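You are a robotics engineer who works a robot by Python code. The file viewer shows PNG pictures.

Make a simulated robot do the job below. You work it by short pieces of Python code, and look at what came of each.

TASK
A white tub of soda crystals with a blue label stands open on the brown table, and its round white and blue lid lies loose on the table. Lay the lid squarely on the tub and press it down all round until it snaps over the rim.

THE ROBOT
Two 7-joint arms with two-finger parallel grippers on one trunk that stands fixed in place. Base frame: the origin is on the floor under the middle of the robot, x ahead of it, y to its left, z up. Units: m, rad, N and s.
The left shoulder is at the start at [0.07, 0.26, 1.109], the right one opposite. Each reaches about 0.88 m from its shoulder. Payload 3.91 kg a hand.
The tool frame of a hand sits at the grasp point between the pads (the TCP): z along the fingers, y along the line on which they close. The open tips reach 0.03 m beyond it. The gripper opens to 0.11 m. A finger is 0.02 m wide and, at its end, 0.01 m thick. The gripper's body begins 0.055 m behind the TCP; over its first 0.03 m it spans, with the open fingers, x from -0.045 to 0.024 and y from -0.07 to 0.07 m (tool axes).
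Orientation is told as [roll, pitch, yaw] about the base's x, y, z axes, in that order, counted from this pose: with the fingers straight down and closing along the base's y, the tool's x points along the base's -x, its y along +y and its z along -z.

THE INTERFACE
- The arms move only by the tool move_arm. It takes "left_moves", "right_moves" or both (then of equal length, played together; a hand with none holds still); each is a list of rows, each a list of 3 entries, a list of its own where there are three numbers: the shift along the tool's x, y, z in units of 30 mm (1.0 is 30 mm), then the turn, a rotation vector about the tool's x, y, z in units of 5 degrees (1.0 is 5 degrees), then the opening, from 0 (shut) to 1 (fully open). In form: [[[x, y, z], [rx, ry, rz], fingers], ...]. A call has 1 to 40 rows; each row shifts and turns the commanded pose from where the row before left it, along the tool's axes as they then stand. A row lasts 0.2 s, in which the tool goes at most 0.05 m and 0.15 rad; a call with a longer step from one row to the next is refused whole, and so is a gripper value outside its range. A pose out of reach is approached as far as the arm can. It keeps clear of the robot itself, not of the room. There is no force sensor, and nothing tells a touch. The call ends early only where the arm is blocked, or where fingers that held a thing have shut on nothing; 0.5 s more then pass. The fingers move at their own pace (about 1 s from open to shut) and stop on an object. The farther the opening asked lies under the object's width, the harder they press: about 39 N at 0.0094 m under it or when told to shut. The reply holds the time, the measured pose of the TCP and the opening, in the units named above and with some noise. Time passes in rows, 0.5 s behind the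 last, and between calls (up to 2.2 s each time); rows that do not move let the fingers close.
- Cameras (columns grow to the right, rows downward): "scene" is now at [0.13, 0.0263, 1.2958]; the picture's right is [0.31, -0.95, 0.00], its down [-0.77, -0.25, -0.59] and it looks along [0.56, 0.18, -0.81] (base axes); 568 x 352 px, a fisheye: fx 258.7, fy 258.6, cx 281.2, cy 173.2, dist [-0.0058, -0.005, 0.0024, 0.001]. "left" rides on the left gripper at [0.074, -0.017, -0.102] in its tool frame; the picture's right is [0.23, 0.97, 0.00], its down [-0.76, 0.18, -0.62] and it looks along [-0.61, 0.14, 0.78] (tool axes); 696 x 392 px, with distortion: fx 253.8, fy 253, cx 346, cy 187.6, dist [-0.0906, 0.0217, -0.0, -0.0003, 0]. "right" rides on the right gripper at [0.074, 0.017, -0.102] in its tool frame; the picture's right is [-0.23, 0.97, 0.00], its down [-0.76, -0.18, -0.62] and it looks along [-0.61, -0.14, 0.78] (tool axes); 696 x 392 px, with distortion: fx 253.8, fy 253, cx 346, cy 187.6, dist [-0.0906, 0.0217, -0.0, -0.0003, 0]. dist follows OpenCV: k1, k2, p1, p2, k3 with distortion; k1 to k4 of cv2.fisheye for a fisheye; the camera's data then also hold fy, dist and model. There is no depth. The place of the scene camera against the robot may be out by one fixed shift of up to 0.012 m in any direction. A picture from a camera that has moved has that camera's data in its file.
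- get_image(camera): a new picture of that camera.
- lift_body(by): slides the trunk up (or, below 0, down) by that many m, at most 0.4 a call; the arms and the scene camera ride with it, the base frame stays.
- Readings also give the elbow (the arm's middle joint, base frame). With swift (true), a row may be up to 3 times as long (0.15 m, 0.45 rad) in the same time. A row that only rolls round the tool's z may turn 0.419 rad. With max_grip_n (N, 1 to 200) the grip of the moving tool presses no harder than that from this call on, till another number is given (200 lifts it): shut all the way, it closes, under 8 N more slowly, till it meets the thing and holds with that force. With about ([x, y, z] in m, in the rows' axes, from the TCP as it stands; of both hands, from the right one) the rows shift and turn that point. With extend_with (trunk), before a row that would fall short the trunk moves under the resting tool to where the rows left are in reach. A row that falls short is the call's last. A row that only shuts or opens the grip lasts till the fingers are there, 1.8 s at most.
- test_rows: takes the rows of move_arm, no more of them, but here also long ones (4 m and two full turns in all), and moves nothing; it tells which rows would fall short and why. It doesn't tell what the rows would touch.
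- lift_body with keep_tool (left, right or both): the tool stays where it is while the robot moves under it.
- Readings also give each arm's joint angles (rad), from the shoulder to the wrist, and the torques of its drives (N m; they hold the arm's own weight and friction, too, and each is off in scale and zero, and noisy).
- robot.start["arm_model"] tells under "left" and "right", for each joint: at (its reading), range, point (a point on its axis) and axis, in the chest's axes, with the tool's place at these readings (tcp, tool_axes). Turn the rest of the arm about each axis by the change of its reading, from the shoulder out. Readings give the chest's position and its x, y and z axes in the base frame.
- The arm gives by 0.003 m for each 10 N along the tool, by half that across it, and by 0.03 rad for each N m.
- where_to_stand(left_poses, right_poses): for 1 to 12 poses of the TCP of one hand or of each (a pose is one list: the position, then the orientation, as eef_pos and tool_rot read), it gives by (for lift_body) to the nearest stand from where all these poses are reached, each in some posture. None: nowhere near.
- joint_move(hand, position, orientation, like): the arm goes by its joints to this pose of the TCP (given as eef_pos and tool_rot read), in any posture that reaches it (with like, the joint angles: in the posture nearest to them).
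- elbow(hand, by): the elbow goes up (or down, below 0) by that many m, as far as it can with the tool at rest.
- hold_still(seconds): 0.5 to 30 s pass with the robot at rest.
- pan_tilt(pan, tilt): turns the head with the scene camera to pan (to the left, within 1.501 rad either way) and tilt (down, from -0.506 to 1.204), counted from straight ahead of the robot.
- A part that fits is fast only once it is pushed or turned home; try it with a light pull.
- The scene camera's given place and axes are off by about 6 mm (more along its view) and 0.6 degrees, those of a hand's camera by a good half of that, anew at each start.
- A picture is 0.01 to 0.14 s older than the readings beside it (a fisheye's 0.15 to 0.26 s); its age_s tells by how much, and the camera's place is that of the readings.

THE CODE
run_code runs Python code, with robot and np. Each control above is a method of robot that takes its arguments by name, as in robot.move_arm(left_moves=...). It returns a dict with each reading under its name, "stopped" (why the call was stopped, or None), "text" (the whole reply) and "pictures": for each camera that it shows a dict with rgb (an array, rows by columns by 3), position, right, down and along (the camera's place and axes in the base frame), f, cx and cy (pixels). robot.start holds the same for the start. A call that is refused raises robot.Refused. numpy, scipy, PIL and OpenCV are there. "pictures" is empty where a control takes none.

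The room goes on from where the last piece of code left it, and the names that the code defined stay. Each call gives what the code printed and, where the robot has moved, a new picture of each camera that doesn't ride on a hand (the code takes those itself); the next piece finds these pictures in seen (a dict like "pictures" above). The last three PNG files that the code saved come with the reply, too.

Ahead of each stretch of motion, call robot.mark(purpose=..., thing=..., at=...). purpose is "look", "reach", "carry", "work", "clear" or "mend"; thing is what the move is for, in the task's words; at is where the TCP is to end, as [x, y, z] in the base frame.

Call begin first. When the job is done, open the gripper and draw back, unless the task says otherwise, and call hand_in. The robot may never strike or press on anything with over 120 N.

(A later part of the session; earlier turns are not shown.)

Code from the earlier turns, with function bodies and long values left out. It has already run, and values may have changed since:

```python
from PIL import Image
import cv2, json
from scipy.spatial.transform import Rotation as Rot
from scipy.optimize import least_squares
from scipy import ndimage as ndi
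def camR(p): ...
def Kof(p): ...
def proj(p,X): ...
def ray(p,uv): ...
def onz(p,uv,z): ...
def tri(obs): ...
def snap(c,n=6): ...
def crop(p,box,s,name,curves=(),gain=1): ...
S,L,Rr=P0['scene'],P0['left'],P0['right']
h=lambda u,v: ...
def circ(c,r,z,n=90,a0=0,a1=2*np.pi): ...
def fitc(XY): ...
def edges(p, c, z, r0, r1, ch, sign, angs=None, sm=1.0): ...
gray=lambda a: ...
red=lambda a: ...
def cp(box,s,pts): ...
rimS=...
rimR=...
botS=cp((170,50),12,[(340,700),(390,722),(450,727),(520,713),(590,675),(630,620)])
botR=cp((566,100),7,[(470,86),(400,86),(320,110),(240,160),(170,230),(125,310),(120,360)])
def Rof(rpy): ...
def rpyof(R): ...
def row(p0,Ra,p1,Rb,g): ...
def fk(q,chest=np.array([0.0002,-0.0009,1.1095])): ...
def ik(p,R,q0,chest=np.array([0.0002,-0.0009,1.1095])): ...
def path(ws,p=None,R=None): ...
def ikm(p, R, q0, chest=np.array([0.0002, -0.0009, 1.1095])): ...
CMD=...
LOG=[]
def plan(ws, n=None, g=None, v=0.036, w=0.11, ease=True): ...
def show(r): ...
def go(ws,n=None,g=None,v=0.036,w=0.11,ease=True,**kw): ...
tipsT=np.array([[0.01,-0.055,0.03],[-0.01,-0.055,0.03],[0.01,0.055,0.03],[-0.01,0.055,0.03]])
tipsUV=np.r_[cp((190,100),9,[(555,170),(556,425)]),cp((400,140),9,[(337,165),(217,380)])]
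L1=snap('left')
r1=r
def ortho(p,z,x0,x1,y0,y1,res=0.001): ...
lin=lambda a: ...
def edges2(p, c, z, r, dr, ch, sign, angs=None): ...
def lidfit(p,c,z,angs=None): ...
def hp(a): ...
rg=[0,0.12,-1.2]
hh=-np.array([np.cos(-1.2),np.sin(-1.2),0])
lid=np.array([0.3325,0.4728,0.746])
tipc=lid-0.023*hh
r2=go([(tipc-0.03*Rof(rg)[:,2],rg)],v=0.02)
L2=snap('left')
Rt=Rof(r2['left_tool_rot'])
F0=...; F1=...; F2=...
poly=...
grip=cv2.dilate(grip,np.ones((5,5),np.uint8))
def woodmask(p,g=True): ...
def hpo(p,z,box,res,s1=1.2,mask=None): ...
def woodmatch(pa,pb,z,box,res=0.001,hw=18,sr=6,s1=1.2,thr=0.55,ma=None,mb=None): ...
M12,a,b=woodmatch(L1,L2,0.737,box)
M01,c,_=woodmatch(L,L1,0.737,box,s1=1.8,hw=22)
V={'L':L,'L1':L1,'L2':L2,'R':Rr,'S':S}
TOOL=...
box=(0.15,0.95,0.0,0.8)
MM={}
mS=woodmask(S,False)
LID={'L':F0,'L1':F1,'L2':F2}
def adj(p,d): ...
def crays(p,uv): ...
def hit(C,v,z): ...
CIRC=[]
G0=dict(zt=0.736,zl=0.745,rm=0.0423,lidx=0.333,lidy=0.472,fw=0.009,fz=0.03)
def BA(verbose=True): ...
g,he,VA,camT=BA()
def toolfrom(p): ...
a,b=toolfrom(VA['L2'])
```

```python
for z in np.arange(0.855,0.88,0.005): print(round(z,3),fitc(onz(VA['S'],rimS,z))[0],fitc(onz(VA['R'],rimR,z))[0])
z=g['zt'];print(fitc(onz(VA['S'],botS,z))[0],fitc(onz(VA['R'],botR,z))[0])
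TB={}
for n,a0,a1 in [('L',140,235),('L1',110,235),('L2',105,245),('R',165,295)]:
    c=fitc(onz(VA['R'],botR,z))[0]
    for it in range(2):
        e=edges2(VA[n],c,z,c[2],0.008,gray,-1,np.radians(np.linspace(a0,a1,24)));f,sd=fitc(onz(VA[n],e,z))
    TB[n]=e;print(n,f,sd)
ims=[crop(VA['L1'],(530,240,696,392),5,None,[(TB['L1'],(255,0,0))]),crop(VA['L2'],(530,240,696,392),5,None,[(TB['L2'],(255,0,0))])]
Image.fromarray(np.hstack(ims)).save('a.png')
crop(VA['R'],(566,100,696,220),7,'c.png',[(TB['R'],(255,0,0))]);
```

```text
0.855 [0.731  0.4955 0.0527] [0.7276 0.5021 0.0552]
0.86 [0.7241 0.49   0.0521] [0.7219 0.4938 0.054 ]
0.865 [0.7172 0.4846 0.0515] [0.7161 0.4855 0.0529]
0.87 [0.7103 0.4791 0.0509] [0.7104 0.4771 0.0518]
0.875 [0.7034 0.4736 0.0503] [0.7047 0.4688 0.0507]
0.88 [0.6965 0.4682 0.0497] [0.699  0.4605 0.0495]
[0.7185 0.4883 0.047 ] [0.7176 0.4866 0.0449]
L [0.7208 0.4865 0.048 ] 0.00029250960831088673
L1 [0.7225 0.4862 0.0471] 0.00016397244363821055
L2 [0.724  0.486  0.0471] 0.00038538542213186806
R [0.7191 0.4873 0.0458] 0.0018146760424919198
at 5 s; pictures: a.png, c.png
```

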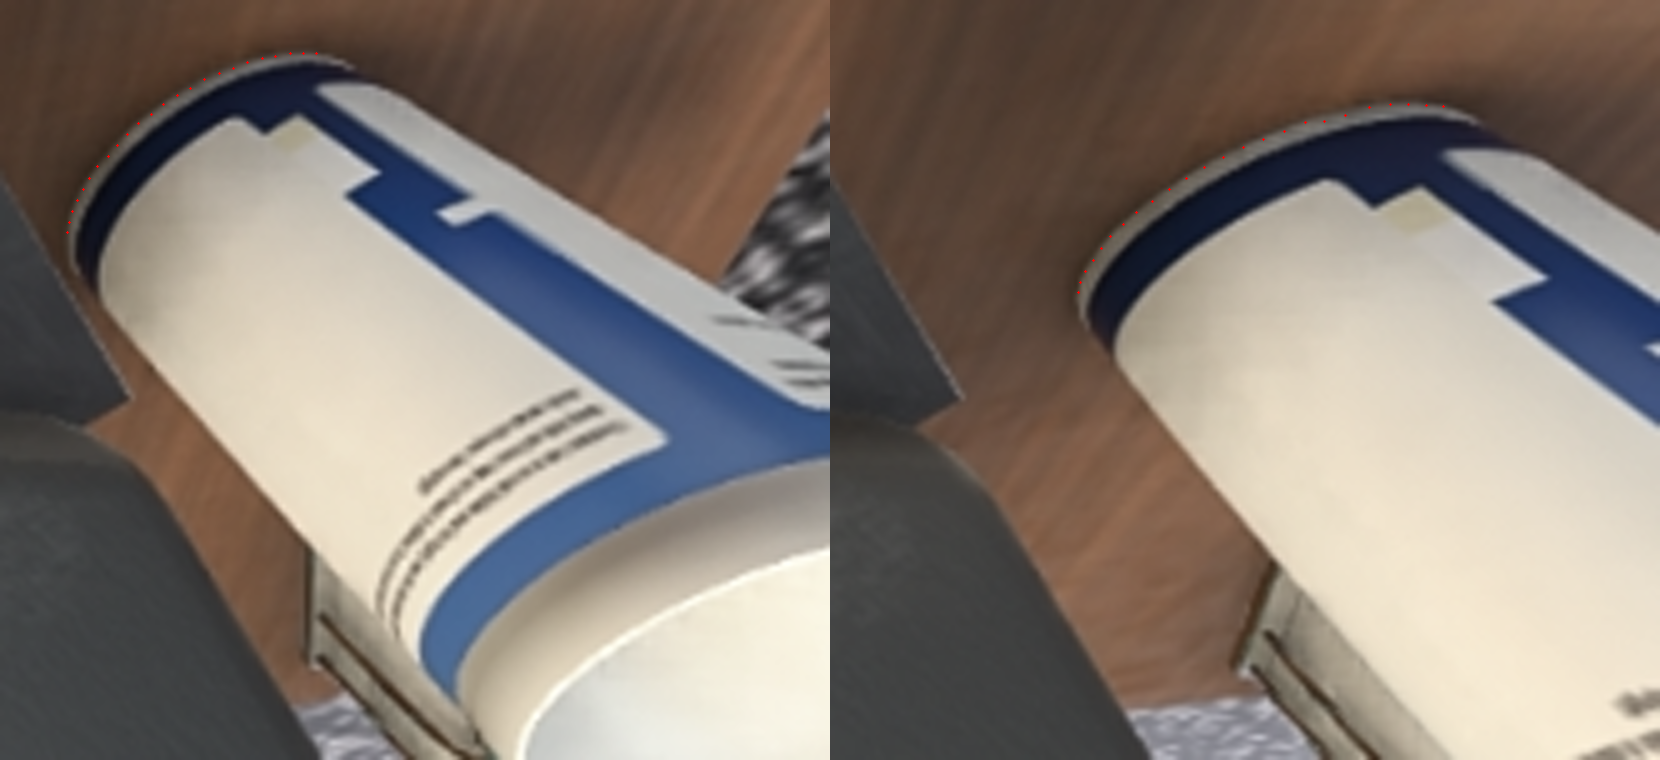

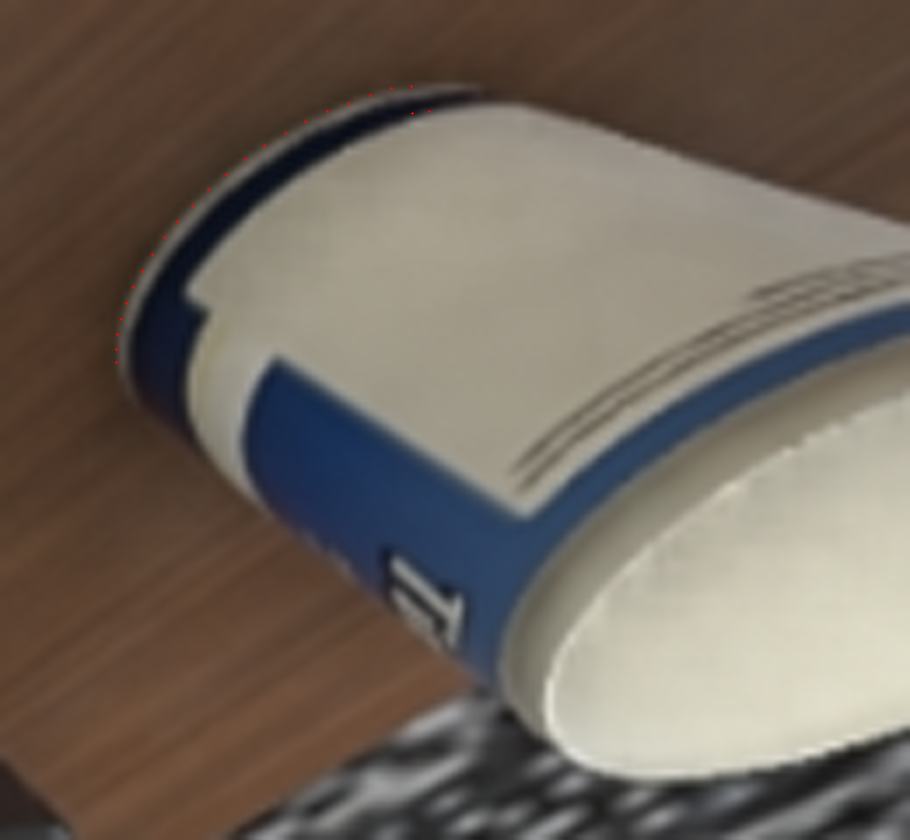

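```python
rg=[0.002,0.112,-1.2]
tip0=CMD['p']+0.03*CMD['R'][:,2]
tip1=tip0+[-0.0003,-0.0001,-0.0237]
pg=tip1-0.03*Rof(rg)[:,2]
robot.mark(purpose='reach',thing='lid',at=[float(x) for x in pg])
r3=go([(pg,rg)],n=5)
L3=snap('left')
crop(L3,(0,0,696,392),2,'a.png')
A3=adj(L3,he['L'])
F3=lidfit(A3,[0.3333,0.4738],g['zl'],np.radians(np.linspace(160,410,90)))
a,b=toolfrom(A3);print(a,rpyof(b));print(tipsT@b.T+a)
```

```text
stopped None t 6.5 pos [0.3422, 0.4485, 0.77] rot [0.002, 0.111, -1.199] w 0.1099
  err [ 0.0005  0.0004 -0.0011] q [1.609, -0.18, 1.937, 2.243, 1.148, -0.202, 1.511] tau [11.37, 1.09, -5.84, 2.26, -0.55, 0.08, 0.14] chest [-0.0004, -0.0009, 1.1072]
out [331.8  472.32  54.52] 0.09 | blue [331.64 472.42  45.16] 0.06 | bin [331.64 472.58  38.93] 0.05 | 
[0.3405 0.4476 0.7711] [ 0.0031  0.1132 -1.1982]
[[0.2845 0.4401 0.7423]
 [0.2918 0.4216 0.74  ]
 [0.387  0.4801 0.7426]
 [0.3942 0.4616 0.7404]]
at 6 s; pictures: scene, a.png
```

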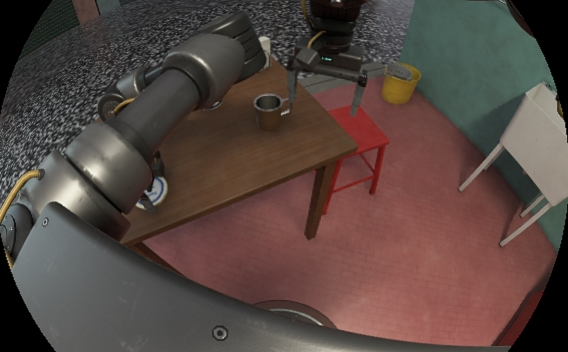

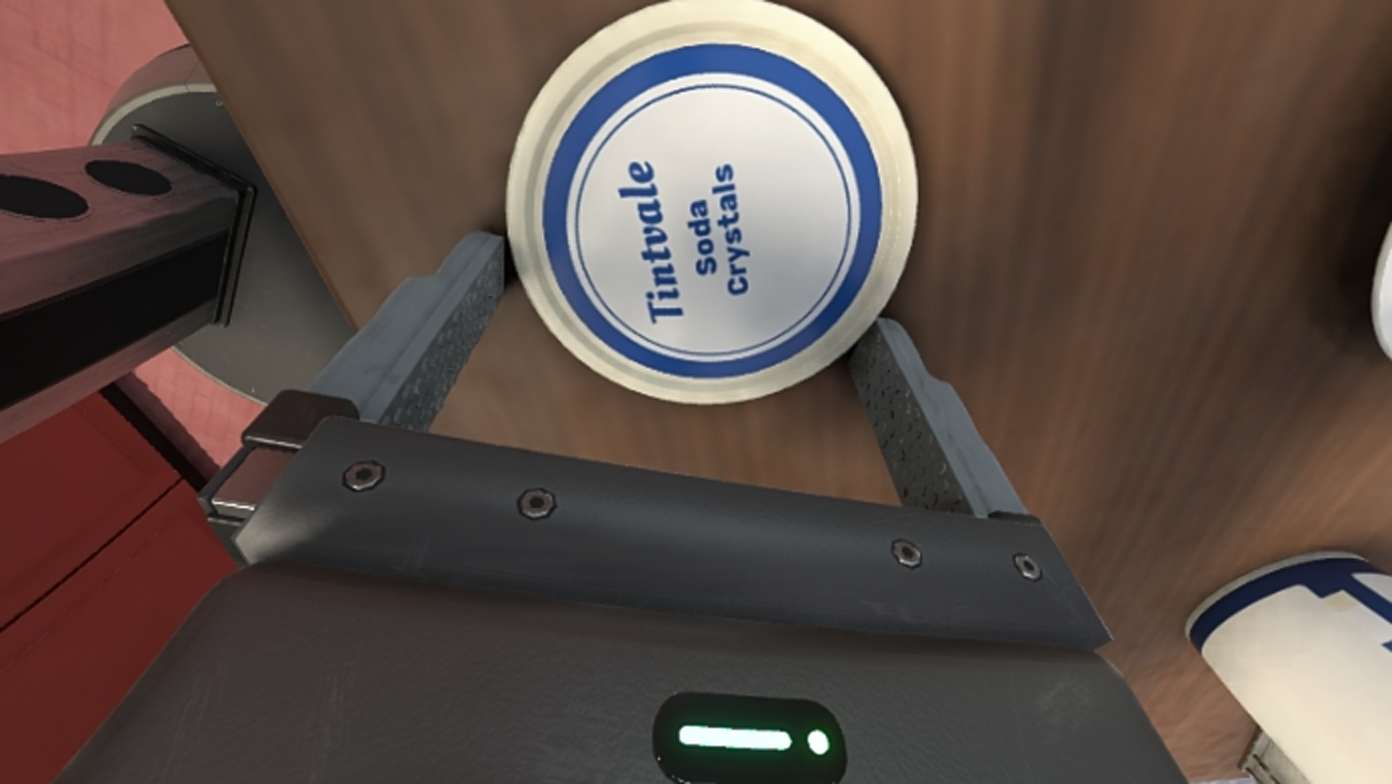

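```python
r4=robot.move_arm(left_moves=[[[0,0,0],[0,0,0],0.0]],max_grip_n=16);CMD['g']=0.0;show(r4)
L4=snap('left')
crop(L4,(0,0,696,392),2,'a.png')
def lidpose(p,guess=None,verbose=True,angs=None):
    # pose of the lid's blue ring in the tool frame
    q=dict(camT);q['rgb']=p['rgb']
    c,n=(np.array([0.0225,0,0.0265]),Rof([0,0.112,0]).T@[0,0,1]) if guess is None else guess
    img=gray(lin(p['rgb']));A=np.linspace(0,2*np.pi,120,endpoint=False) if angs is None else angs
    for it in range(3):
        e1=np.cross([0,1,0],n);e1/=np.linalg.norm(e1);e2=np.cross(n,e1);B=np.stack([e1,e2,n],1)
        w=dict(q);w['position']=B.T@(q['position']-c);w['right'],w['down'],w['along']=(B.T@camR(q)).T
        eo=edges2(w,[0,0],0,0.0453,0.003,gray,1,A);ei=edges2(w,[0,0],0,0.0392+0.0005,0.002,gray,-1,A)
        vo,vi=ray(q,eo),ray(q,ei)
        def f(x):
            nn=n+x[3]*e1+x[4]*e2;nn/=np.linalg.norm(nn)
            rr=[np.linalg.norm(q['position']+v*(((x[:3]-q['position'])@nn)/(v@nn))[:,None]-x[:3],axis=1) for v in (vo,vi)]
            return (rr[0]+rr[1])/2-g['rm']
        o=least_squares(f,np.r_[c,0,0],loss='soft_l1',f_scale=1e-4,x_scale=1e-3,gtol=1e-15,ftol=1e-12)
        c=o.x[:3];n=n+o.x[3]*e1+o.x[4]*e2;n/=np.linalg.norm(n)
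    if verbose: print('lid in tool',c,n,'rms',np.std(o.fun).round(5))
    return c,n
LP3=lidpose(L3);LP4=lidpose(L4)
```

```text
stopped None t 7.2 pos [0.3423, 0.4486, 0.7698] rot [0.0, 0.11, -1.198] w 0.1057
  err [ 0.0006  0.0005 -0.0013] q [1.607, -0.18, 1.937, 2.239, 1.148, -0.197, 1.513] tau [11.8, 0.64, -4.98, 1.73, -0.42, -0.02, 0.03] chest [-0.0005, -0.0011, 1.1072]
lid in tool [0.0232 0.0008 0.0281] [ 0.1119  0.0062 -0.9937] rms 3e-05
lid in tool [0.0234 0.0002 0.0279] [ 0.1109  0.0026 -0.9938] rms 4e-05
at 7 s; pictures: scene, a.png
```

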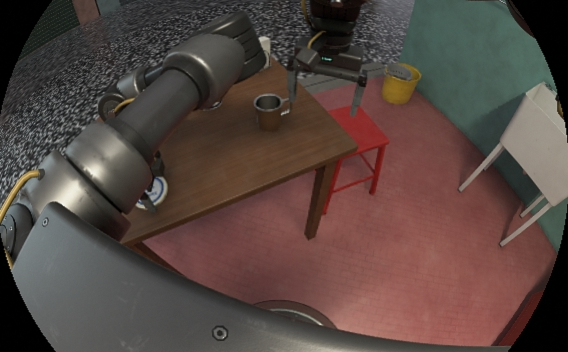

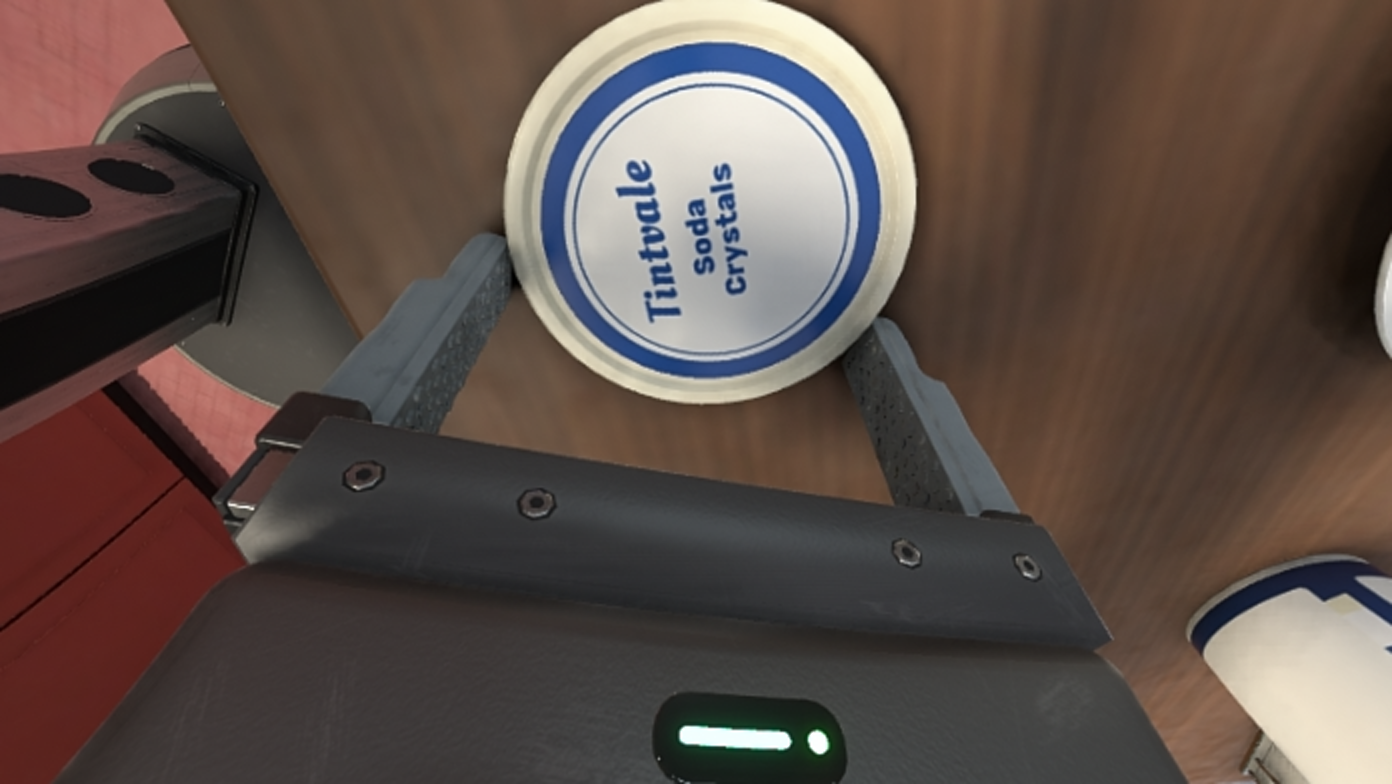

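```python
robot.mark(purpose='carry',thing='lid',at=[0.696,0.473,0.894])
r5=go([(CMD['p']+[0.004,0,0.03],rg)],n=4)
L5=snap('left',3);LP5=lidpose(L5,LP4)
crop(L5,(0,0,696,392),2,'a.png');
```

```text
stopped None t 8.5 pos [0.3458, 0.447, 0.7993] rot [0.0, 0.11, -1.198] w 0.1057
  err [ 0.0001 -0.0011 -0.0018] q [1.672, -0.192, 1.894, 2.267, 1.161, -0.126, 1.487] tau [12.66, 1.06, -5.89, 1.16, -0.55, 0.2, 0.05] chest [-0.0003, -0.0008, 1.1072]
lid in tool [0.0234 0.0002 0.0278] [ 0.1109  0.0025 -0.9938] rms 4e-05
at 8 s; pictures: scene, a.png
```

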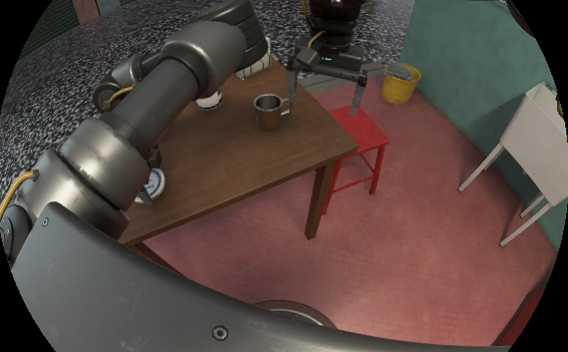

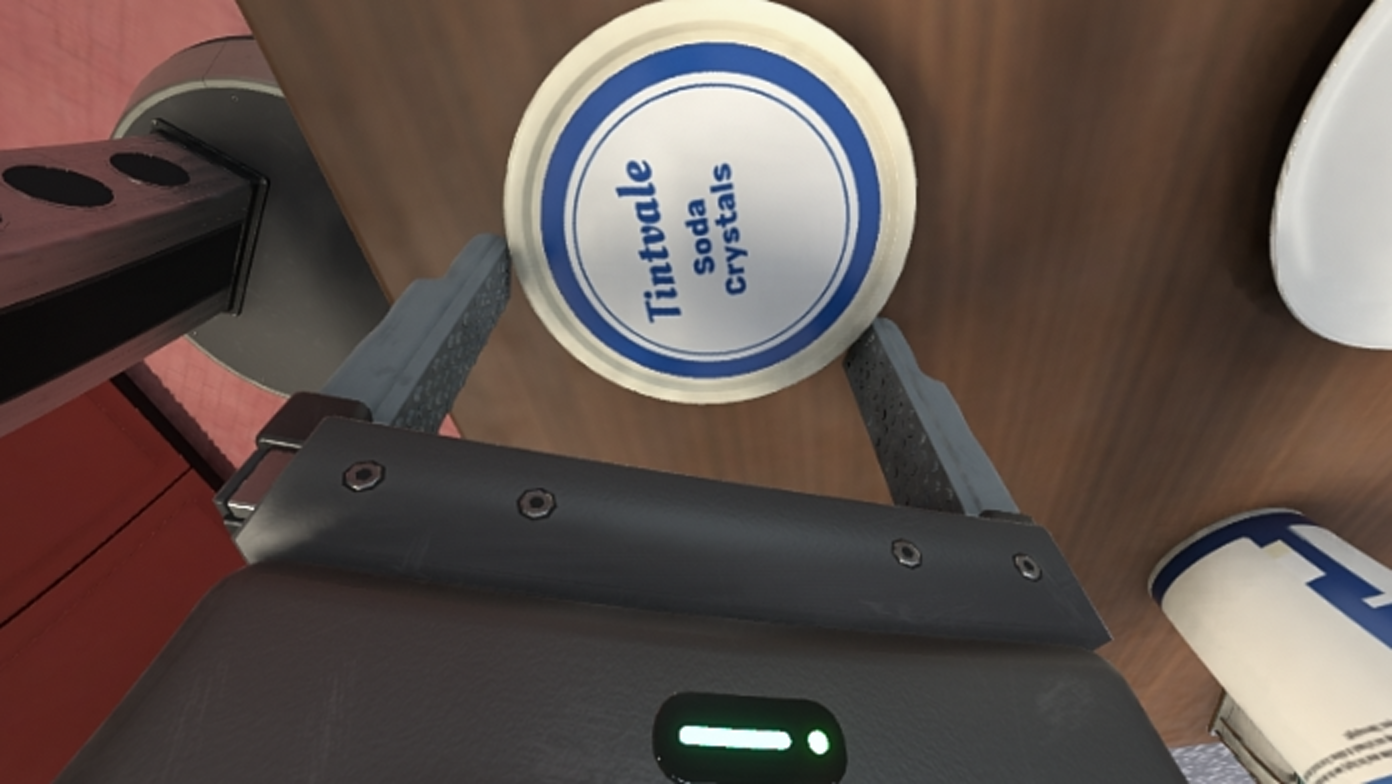

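```python
def camat(p,R):
    q=dict(camT);q['position']=p+R@camT['position'];q['right'],q['down'],q['along']=(R@camR(camT)).T;return q
tub=np.array([0.719,0.486]);cur=[]
for (x,z,yaw),col in zip([(0.60,0.91,-1.8),(0.595,0.905,-1.95),(0.59,0.91,-2.1)],[(255,0,0),(0,255,0),(0,255,255)]):
    R=Rof([0,0.112,yaw]);p=np.array([x,0.482,z])-R@LP5[0]
    cur.append((proj(camat(p,R),circ(tub,0.0525,0.864)),col))
crop(L5,(0,0,696,392),2,'a.png',cur);
for py in (-2.3,-2.5,-2.7):
    Rm=Rof([0,0.112,-1.9]);Rp=Rof([0,0.112,py])
    ws=[(np.array([0.595,0.482,0.905])-Rm@LP5[0],Rm,0),(np.array([0.724,0.488,0.892])-Rp@LP5[0],Rp,0),(np.array([0.724,0.488,0.86])-Rp@LP5[0],Rp,0)]
    print(py,robot.test_rows(left_moves=path(ws,CMD['p'],CMD['R']))['text'])
```

```text
-2.3 every row is in reach
-2.5 every row is in reach
-2.7 every row is in reach
at 8 s; pictures: scene, a.png
```

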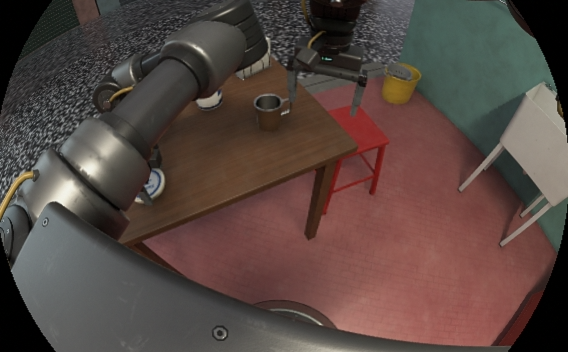

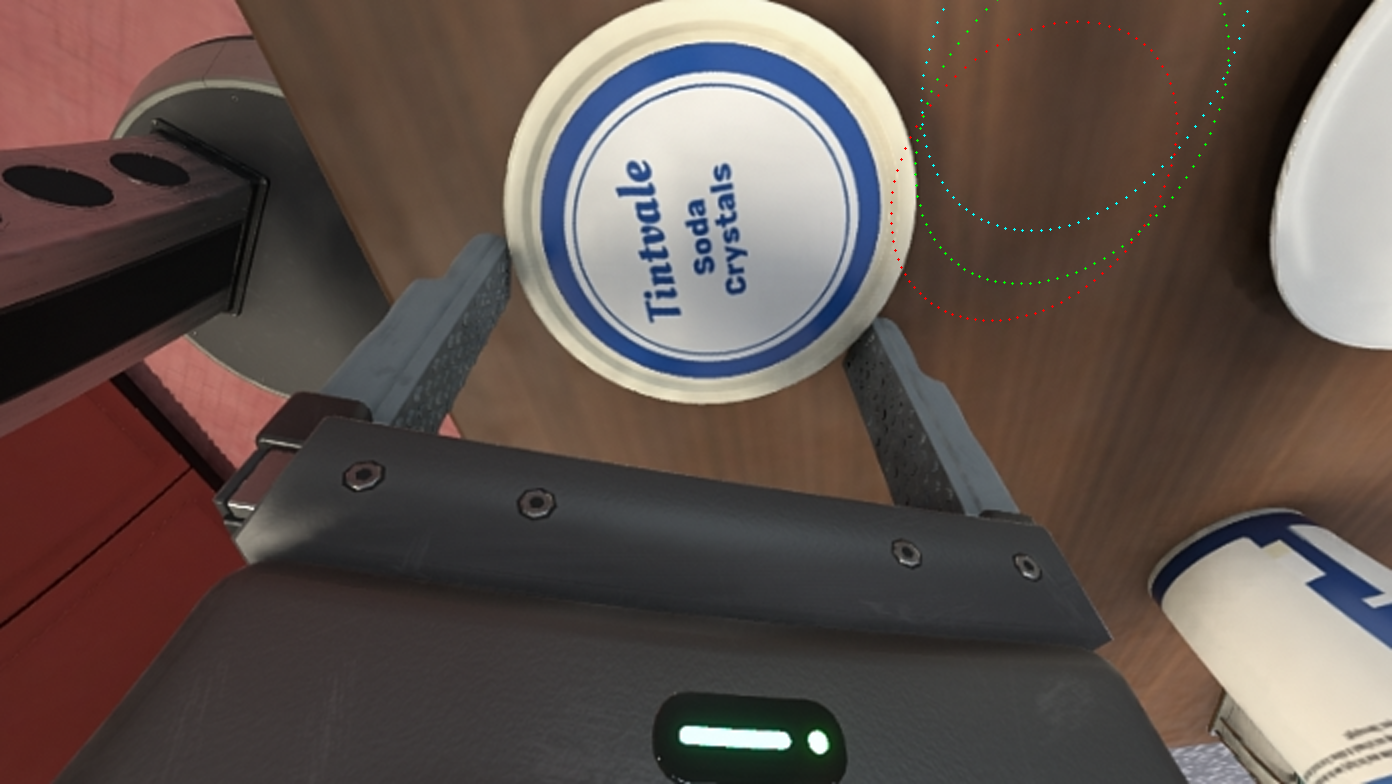

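```python
def tcp_for(c,rpy,lp): return np.array(c)-Rof(rpy)@lp
ra=[0.002,0.112,-1.45];rb=[0.002,0.112,-1.78]
r6=go([(tcp_for([0.43,0.476,0.86],ra,LP5[0]),ra),(tcp_for([0.59,0.482,0.905],rb,LP5[0]),rb)],v=0.03)
L6=snap('left');LP6=lidpose(L6,LP5)
R6=snap('right');S6=snap('scene')
crop(L6,(0,0,696,392),2,'a.png');crop(R6,(0,0,696,392),2,'b.png');
```

```text
stopped None t 11.4 pos [0.5848, 0.4572, 0.9302] rot [0.002, 0.112, -1.78] w 0.1057
  err [0.0005 0.0009 0.0001] q [1.936, -0.129, 1.953, 1.403, 1.18, 0.417, 1.623] tau [15.81, -0.06, -6.48, -2.14, -0.67, 0.09, -0.01] chest [0.0012, 0.0005, 1.1076]
lid in tool [0.0233 0.0002 0.0279] [ 0.1105  0.0017 -0.9939] rms 4e-05
at 11 s; pictures: scene, a.png, b.png
```

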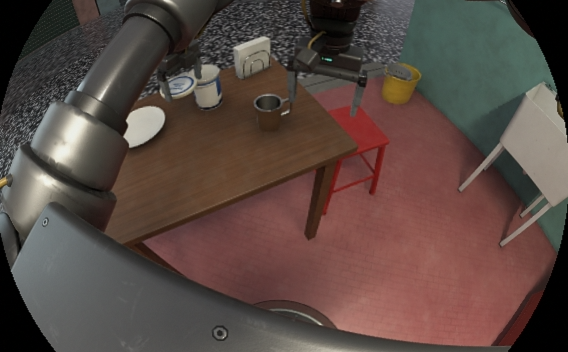

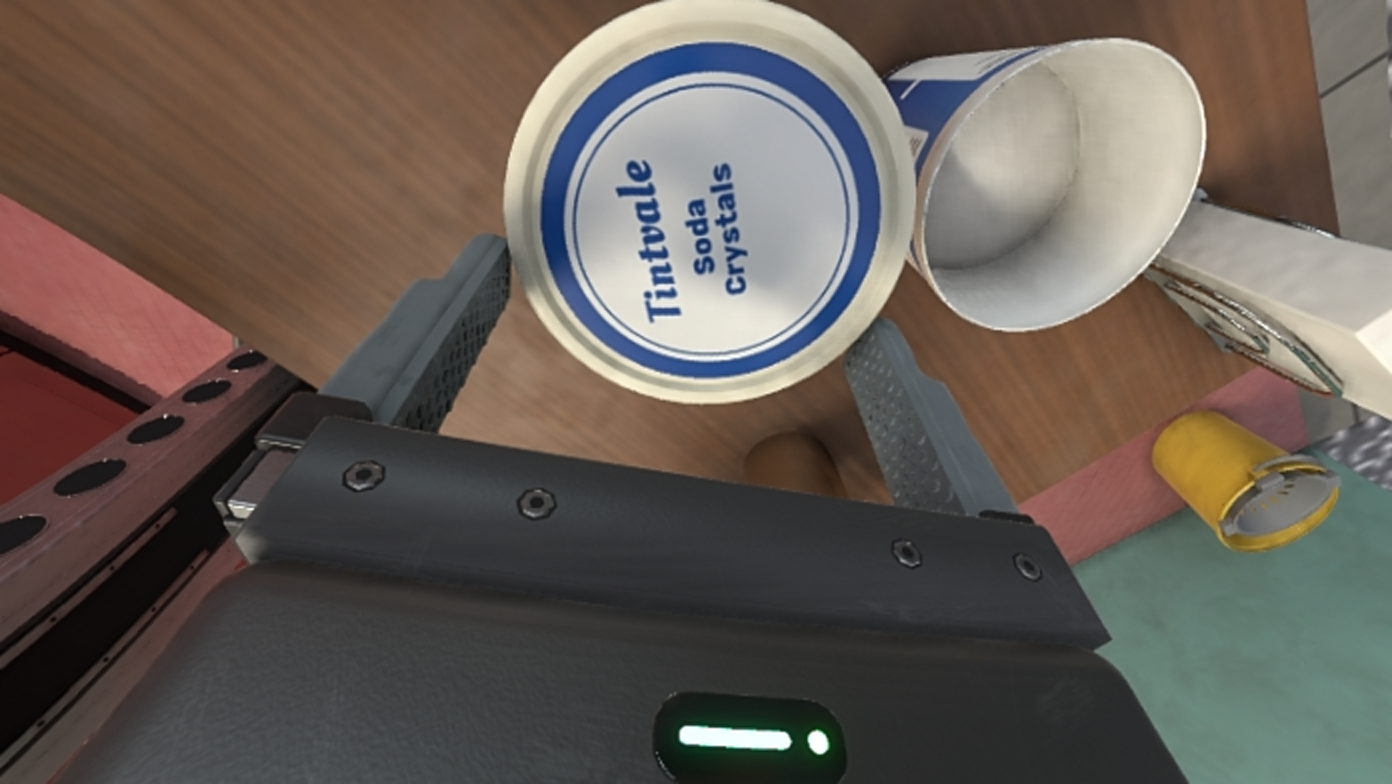

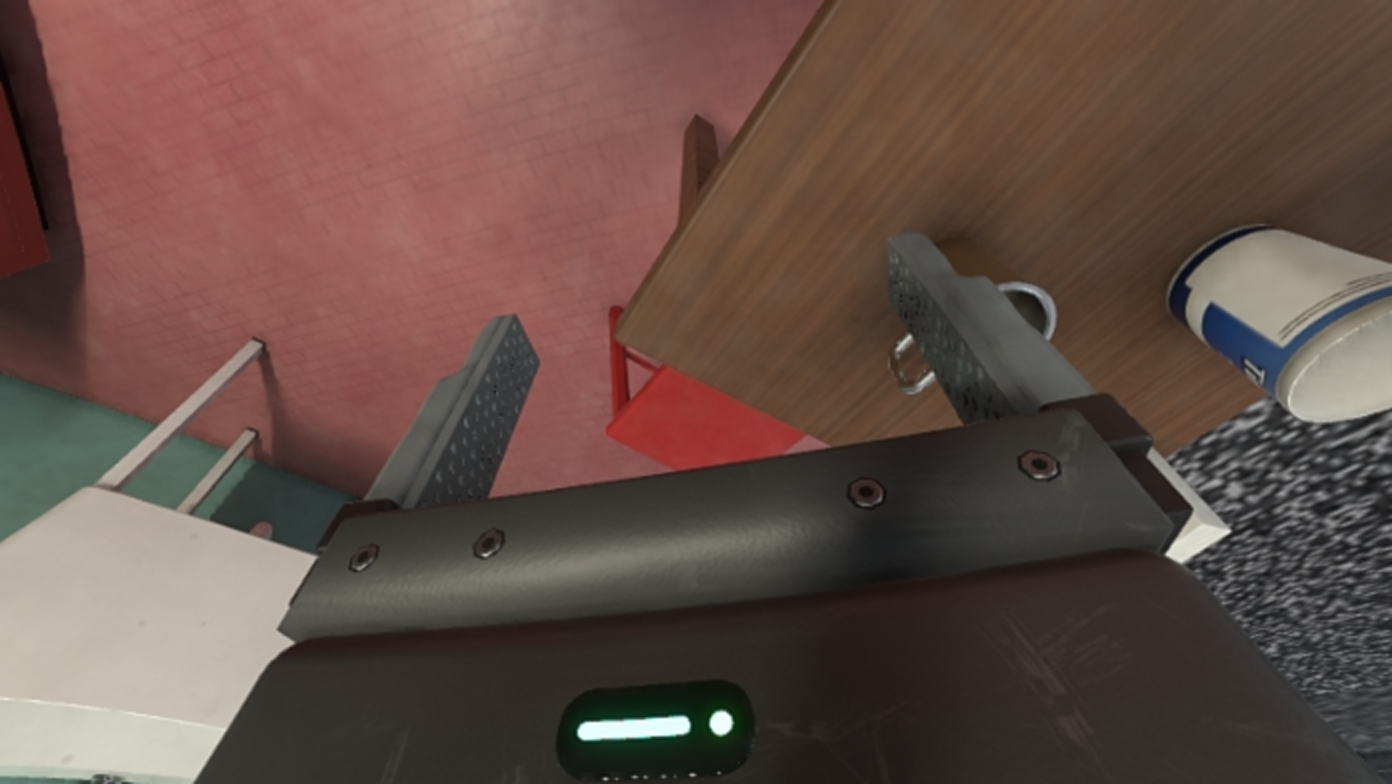

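```python
def ridge(p,c,z,r,dr,angs):
    img=gray(lin(p['rgb']));out=[]
    for a in angs:
        u0=proj(p,[[c[0]+r*np.cos(a),c[1]+r*np.sin(a),z]])[0];u1=proj(p,[[c[0]+r*np.cos(a+.01),c[1]+r*np.sin(a+.01),z]])[0]
        if not(3<u0[0]<692 and 3<u0[1]<388): continue
        t=(u1-u0)/np.linalg.norm(u1-u0);nn=np.array([-t[1],t[0]]);s=np.arange(-dr-3,dr+3.01,0.1)
        v=np.mean([ndi.map_coordinates(img,(u0+k*t+s[:,None]*nn)[:,::-1].T,order=3,mode='nearest') for k in (-1,0,1)],0)
        gg=-ndi.gaussian_filter1d(v,6,order=2);gg[np.abs(s)>dr]=-9
        out.append(u0+s[np.argmax(gg)]*nn)
    return np.array(out)
A6=adj(L6,he['L'])
pts=np.array([h(*x) for x in [(1110,39),(1180,65),(1205,130),(1180,225),(1100,305),(1020,330),(950,305),(922,230),(950,135),(1020,68)]])
f,sd=fitc(onz(A6,pts,0.864));print(f,sd)
rim6=ridge(A6,f,0.864,f[2]-0.0003,2,np.linspace(0,2*np.pi,48,endpoint=False));print(fitc(onz(A6,rim6,0.864)))
f,sd=fitc(onz(VA['R'],rimR,0.864));rimRr=ridge(VA['R'],f,0.864,f[2]-0.0003,2,np.radians(np.linspace(190,320,20)));print(f,fitc(onz(VA['R'],rimRr,0.864)))
pts=cp((530,240),5,[(826,547),(760,570),(700,598),(640,634),(580,680),(540,720),(523,750)]);f,sd=fitc(onz(VA['L1'],pts,0.864))
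rim1=ridge(VA['L1'],f,0.864,f[2],2,np.radians(np.linspace(150,260,24)));print(f,len(rim1))
V['L6']=L6;TOOL['L6']=(CMD['p'].copy(),CMD['R'],r6)
V['L5']=L5;TOOL['L5']=(LOG[3][0]['p'],LOG[3][0]['R'],r5)
V['L3']=L3;TOOL['L3']=(LOG[2][0]['p'],LOG[2][0]['R'],r3)
box=(0.15,1.05,0.0,0.8)
for a,b,kw in [('L','L6',dict(s1=1.8,hw=18)),('L1','L6',dict(s1=1.6,hw=15)),('L2','L6',dict(s1=1.6,hw=15)),('R','L6',dict(s1=2.0,hw=18,sr=12)),('L3','L1',dict(hw=15)),('L5','L1',dict(hw=15))]:
    MM[a,b]=woodmatch(V[a],V[b],0.738,box,thr=0.8,**kw)[0];print(a,b,len(MM[a,b]))
CIRC.append(('L3',crays(L3,(F3['blue']+F3['bin'])[::5]/2),'lid','zl','rm',0.00015))
CIRC+= [('L6',crays(L6,rim6),'tub','zr','rr',0.0003),('R',crays(Rr,rimRr),'tub','zr','rr',0.001),('L1',crays(L1,rim1),'tub','zr','rr',0.001),('S',crays(S,rimS),'tub','zr','rr',0.002)]
G0.update(g);G0.update(tubx=0.719,tuby=0.486,zr=0.864,rr=0.052)
g,he,VA,camT=BA()
for n in TOOL: 
    a,b=toolfrom(VA[n]);print(n,a,rpyof(b),a-TOOL[n][0],a-TOOL[n][2]['left_eef_pos'])
tub=np.array([g['tubx'],g['tuby']])
crop(L6,(430,0,620,180),5,'a.png',[(rim6,(255,0,0)),(proj(VA['L6'],circ(tub,g['rr'],g['zr'])),(0,200,0))]);
crop(S6,(150,50,240,120),12,'b.png');
```

```text
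[0.7201 0.4853 0.0518] 0.0005368531871754291
(array([0.7197, 0.4854, 0.0513]), np.float64(0.00011885399273316539))
[0.7173 0.4871 0.0531] (array([0.7185, 0.4848, 0.0495]), np.float64(0.00017686250183217715))
[0.7296 0.4928 0.0623] 12
L L6 14
L1 L6 14
L2 L6 12
R L6 0
L3 L1 43
L5 L1 47
{'zt': (738.49, 0.87), 'zl': (745.86, 0.88), 'rm': (42.38, 0.08), 'lidx': (333.07, 0.3), 'lidy': (473.38, 0.31), 'fw': (9.37, 0.2), 'fz': (29.69, 0.65), 'tubx': (719.37, 0.7), 'tuby': (485.78, 0.65), 'zr': (863.73, 0.84), 'rr': (51.23, 0.15)}
L [-0.1 -2.1 -1.3 -6.8  6.2 -2.7] [0.2 0.5 0.7 0.8 1.1 1.5]
R [-2.6 -1.2  0.8  3.4 -0.2 -1.8] [1.1 1.4 1.2 2.7 2.4 2. ]
S [  5.3   4.1   5.4 -10.6 -10.6   0.3] [3.3 2.3 1.9 2.8 4.4 2.1]
{'pL': 0.95, 'pL1': 0.96, 'pL2': 0.71, 'pR': 0.09, 'pS': 0.03, 'pL6': 0.71, 'pL5': 1.03, 'pL3': 1.25, 'heL': 0.85, 'heR': 0.51, 'heS': 0.56, ('L1', 'L2'): 0.45, ('L', 'L1'): 0.52, ('L', 'L2'): 0.55, ('L', 'R'): 0.27, ('L', 'S'): 0.32, ('R', 'S'): 0.21, ('L', 'L6'): 0.39, ('L1', 'L6'): 0.63, ('L2', 'L6'): 0.36, ('L3', 'L1'): 0.29, ('L5', 'L1'): 0.38, ('L', 'lid', 'zl', 'rm'): 0.67, ('L1', 'lid', 'zl', 'rm'): 0.31, ('L2', 'lid', 'zl', 'rm'): 0.38, ('S', 'lid', 'zl', 'rm'): 0.7, ('L3', 'lid', 'zl', 'rm'): 0.33, ('L6', 'tub', 'zr', 'rr'): 0.4, ('R', 'tub', 'zr', 'rr'): 0.31, ('L1', 'tub', 'zr', 'rr'): 0.1, ('S', 'tub', 'zr', 'rr'): 0.54, 'tips': 0.73, 'fz': 0.45}
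L [0.331  0.4416 1.0368] [-0.0005 -0.0006 -0.0016] [-0.0003 -0.0001 -0.0014] [-0.0002 -0.0007 -0.0013]
L1 [0.3353 0.4666 0.8494] [ 0.0015  0.2509 -1.1974] [ 0.0002  0.0001 -0.0009] [-0.0002 -0.0001  0.0006]
L2 [0.3432 0.4485 0.794 ] [-0.005   0.1208 -1.1989] [ 0.0011  0.0004 -0.0008] [0.0002 0.0001 0.0006]
L6 [0.5848 0.4569 0.9297] [ 0.0025  0.1134 -1.7821] [ 0.0005  0.0006 -0.0003] [ 0.     -0.0003 -0.0005]
L5 [0.3468 0.448  0.7988] [ 0.0007  0.1113 -1.1979] [ 0.0012 -0.0001 -0.0023] [ 0.001   0.001  -0.0005]
L3 [0.3418 0.4486 0.7712] [ 0.003   0.1124 -1.198 ] [0.0001 0.0005 0.0001] [-0.0004  0.0001  0.0012]
at 11 s; pictures: a.png, b.png
```

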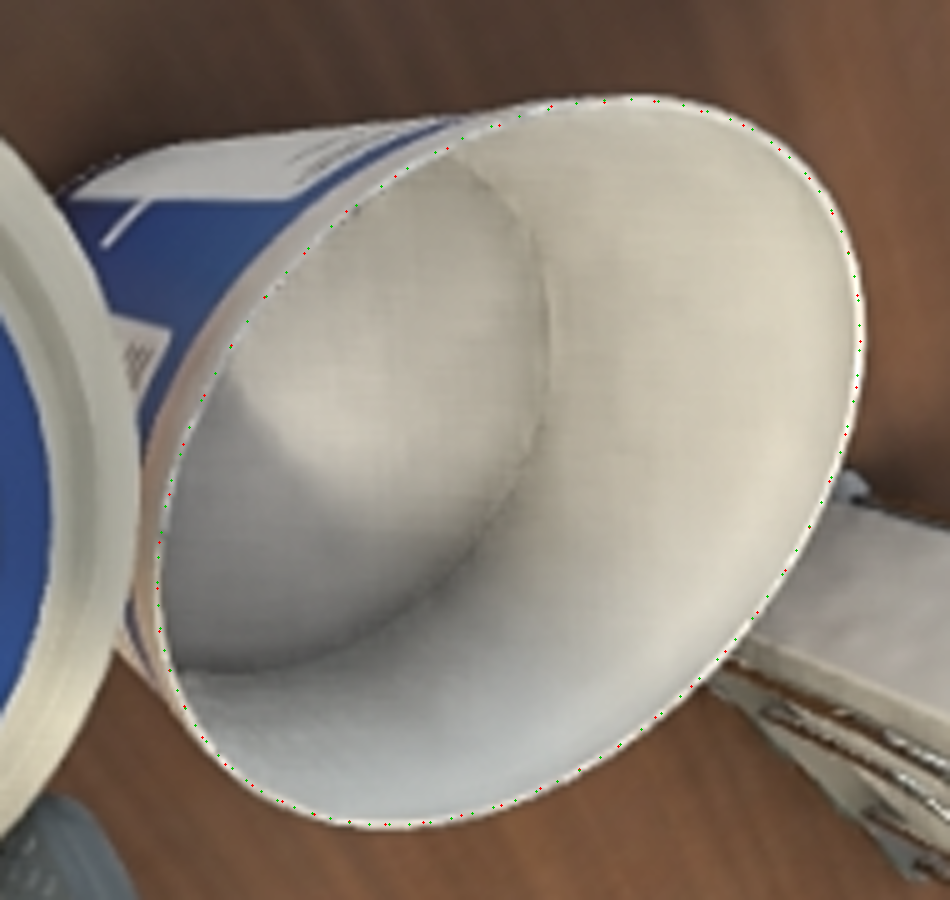

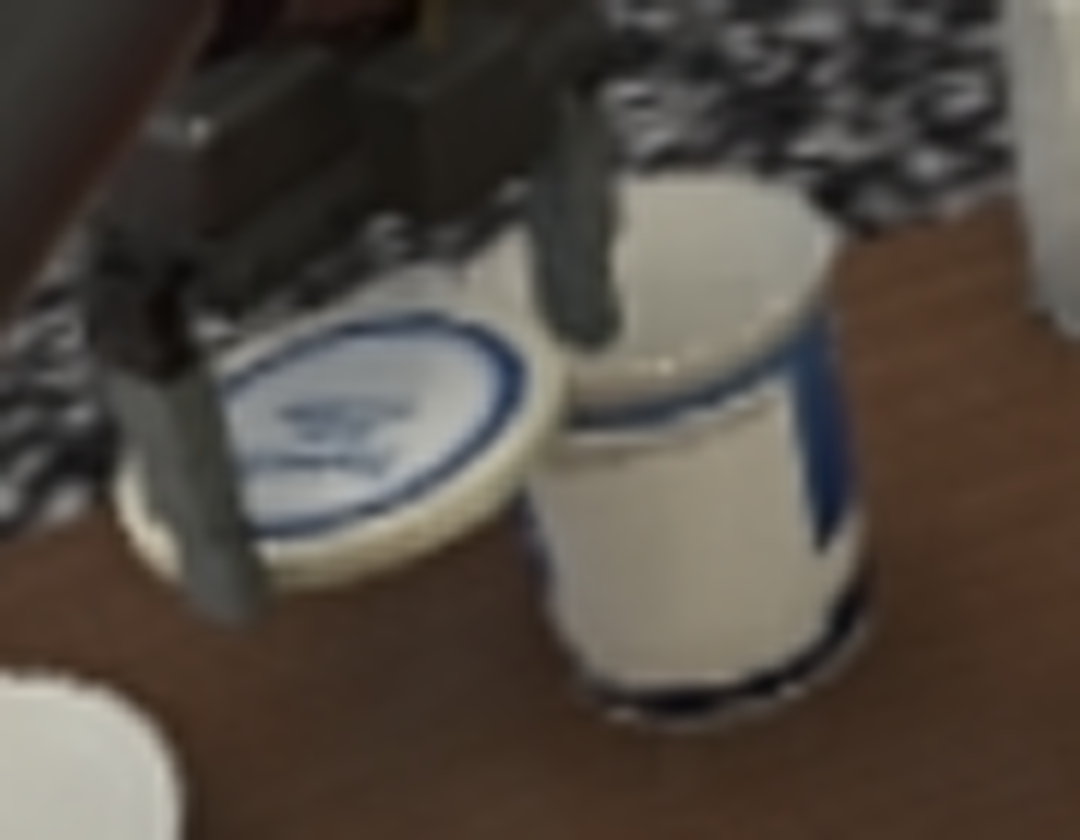

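```python
LP6=lidpose(L6,LP6)
ra=[0.002,0.111,-2.25];rp=[0.001,0.111,-2.55]
r7=go([(tcp_for([0.675,0.4845,0.897],ra,LP6[0]),ra),(tcp_for([tub[0]-0.0003,tub[1]-0.0003,0.881],rp,LP6[0]),rp)],v=0.02,w=0.1)
L7=snap('left');LP7=lidpose(L7,LP6);R7=snap('right');S7=snap('scene')
def addview(n,p,r,refs=(('L6',dict(s1=1.4,hw=14)),('L',dict(s1=1.8,hw=18)),('L1',dict(s1=1.6,hw=15)),('R',dict(s1=2.0,hw=18,sr=12)))):
    V[n]=p;TOOL[n]=(CMD['p'].copy(),CMD['R'],r)
    for a,kw in refs:
        MM[a,n]=woodmatch(V[a],p,0.738,(0.15,1.05,0.0,0.8),thr=0.8,**kw)[0];print(a,n,len(MM[a,n]),end='; ')
addview('L7',L7,r7)
g,he,VA,camT=BA();LP7=lidpose(L7,LP7)
a,b=toolfrom(VA['L7']);print(a,rpyof(b),a-CMD['p']);c7=a+b@LP7[0];print('lid',c7,b@LP7[1],'tub',g['tubx'],g['tuby'],g['zr'])
crop(L7,(0,0,696,392),2,'a.png')
crop(R7,(596,110,696,230),8,'b.png',[(proj(VA['R'],circ(c7,0.0546,c7[2]-0.0074)),(255,0,0)),(proj(VA['R'],circ(c7,g['rm'],c7[2])),(255,0,0))])
crop(S7,(170,50,240,120),12,'c.png',[(proj(VA['S'],circ(c7,g['rm'],c7[2])),(255,0,0))]);
```

```text
lid in tool [0.0233 0.0002 0.028 ] [ 0.1096  0.0011 -0.994 ] rms 4e-05
stopped None t 14.1 pos [0.6981, 0.4705, 0.9056] rot [0.002, 0.107, -2.545] w 0.1057
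  err [ 0.001  -0.0005 -0.0006] q [1.768, 0.283, 2.388, 0.438, 1.178, 0.84, 1.3] tau [17.68, -1.2, -0.33, -5.13, -0.44, 0.02, 0.12] chest [0.0013, 0.0007, 1.1076]
lid in tool [0.0233 0.0002 0.028 ] [ 0.108   0.0015 -0.9942] rms 4e-05
L6 L7 62; L L7 9; L1 L7 2; R L7 0; {'zt': (738.47, 0.83), 'zl': (745.86, 0.85), 'rm': (42.35, 0.07), 'lidx': (333.08, 0.28), 'lidy': (473.41, 0.31), 'fw': (9.38, 0.2), 'fz': (29.75, 0.65), 'tubx': (719.06, 0.5), 'tuby': (486.41, 0.48), 'zr': (863.57, 0.81), 'rr': (51.16, 0.11)}
L [-0.2 -2.1 -1.1 -6.4  7.  -4. ] [0.2 0.5 0.7 0.7 0.9 1.2]
R [-2.  -1.2  1.1  3.2  0.5 -2.8] [1.  1.4 1.2 2.6 2.4 1.9]
S [  5.4   3.6   6.3 -10.6 -11.5  -0.8] [3.3 2.3 1.8 2.8 4.4 1.9]
{'pL': 0.87, 'pL1': 0.93, 'pL2': 0.71, 'pR': 0.09, 'pS': 0.04, 'pL6': 0.91, 'pL5': 1.07, 'pL3': 1.23, 'pL7': 0.63, 'heL': 0.9, 'heR': 0.5, 'heS': 0.59, ('L1', 'L2'): 0.45, ('L', 'L1'): 0.52, ('L', 'L2'): 0.54, ('L', 'R'): 0.27, ('L', 'S'): 0.32, ('R', 'S'): 0.21, ('L', 'L6'): 0.37, ('L1', 'L6'): 0.65, ('L2', 'L6'): 0.38, ('L3', 'L1'): 0.29, ('L5', 'L1'): 0.38, ('L6', 'L7'): 0.26, ('L', 'L7'): 0.13, ('L1', 'L7'): 0.17, ('L', 'lid', 'zl', 'rm'): 0.69, ('L1', 'lid', 'zl', 'rm'): 0.32, ('L2', 'lid', 'zl', 'rm'): 0.39, ('S', 'lid', 'zl', 'rm'): 0.7, ('L3', 'lid', 'zl', 'rm'): 0.34, ('L6', 'tub', 'zr', 'rr'): 0.4, ('R', 'tub', 'zr', 'rr'): 0.3, ('L1', 'tub', 'zr', 'rr'): 0.1, ('S', 'tub', 'zr', 'rr'): 0.55, 'tips': 0.74, 'fz': 0.36}
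lid in tool [0.0234 0.0002 0.0279] [ 0.1074  0.0015 -0.9942] rms 4e-05
[0.6986 0.4708 0.9066] [ 0.0019  0.1087 -2.5472] [ 0.0015 -0.0002  0.0004]
lid [0.7205 0.4854 0.8815] [-0.0011 -0.0003  1.    ] tub 0.7190645254501365 0.4864109255339063 0.8635707031308768
at 14 s; pictures: scene, a.png, b.png, c.png
```

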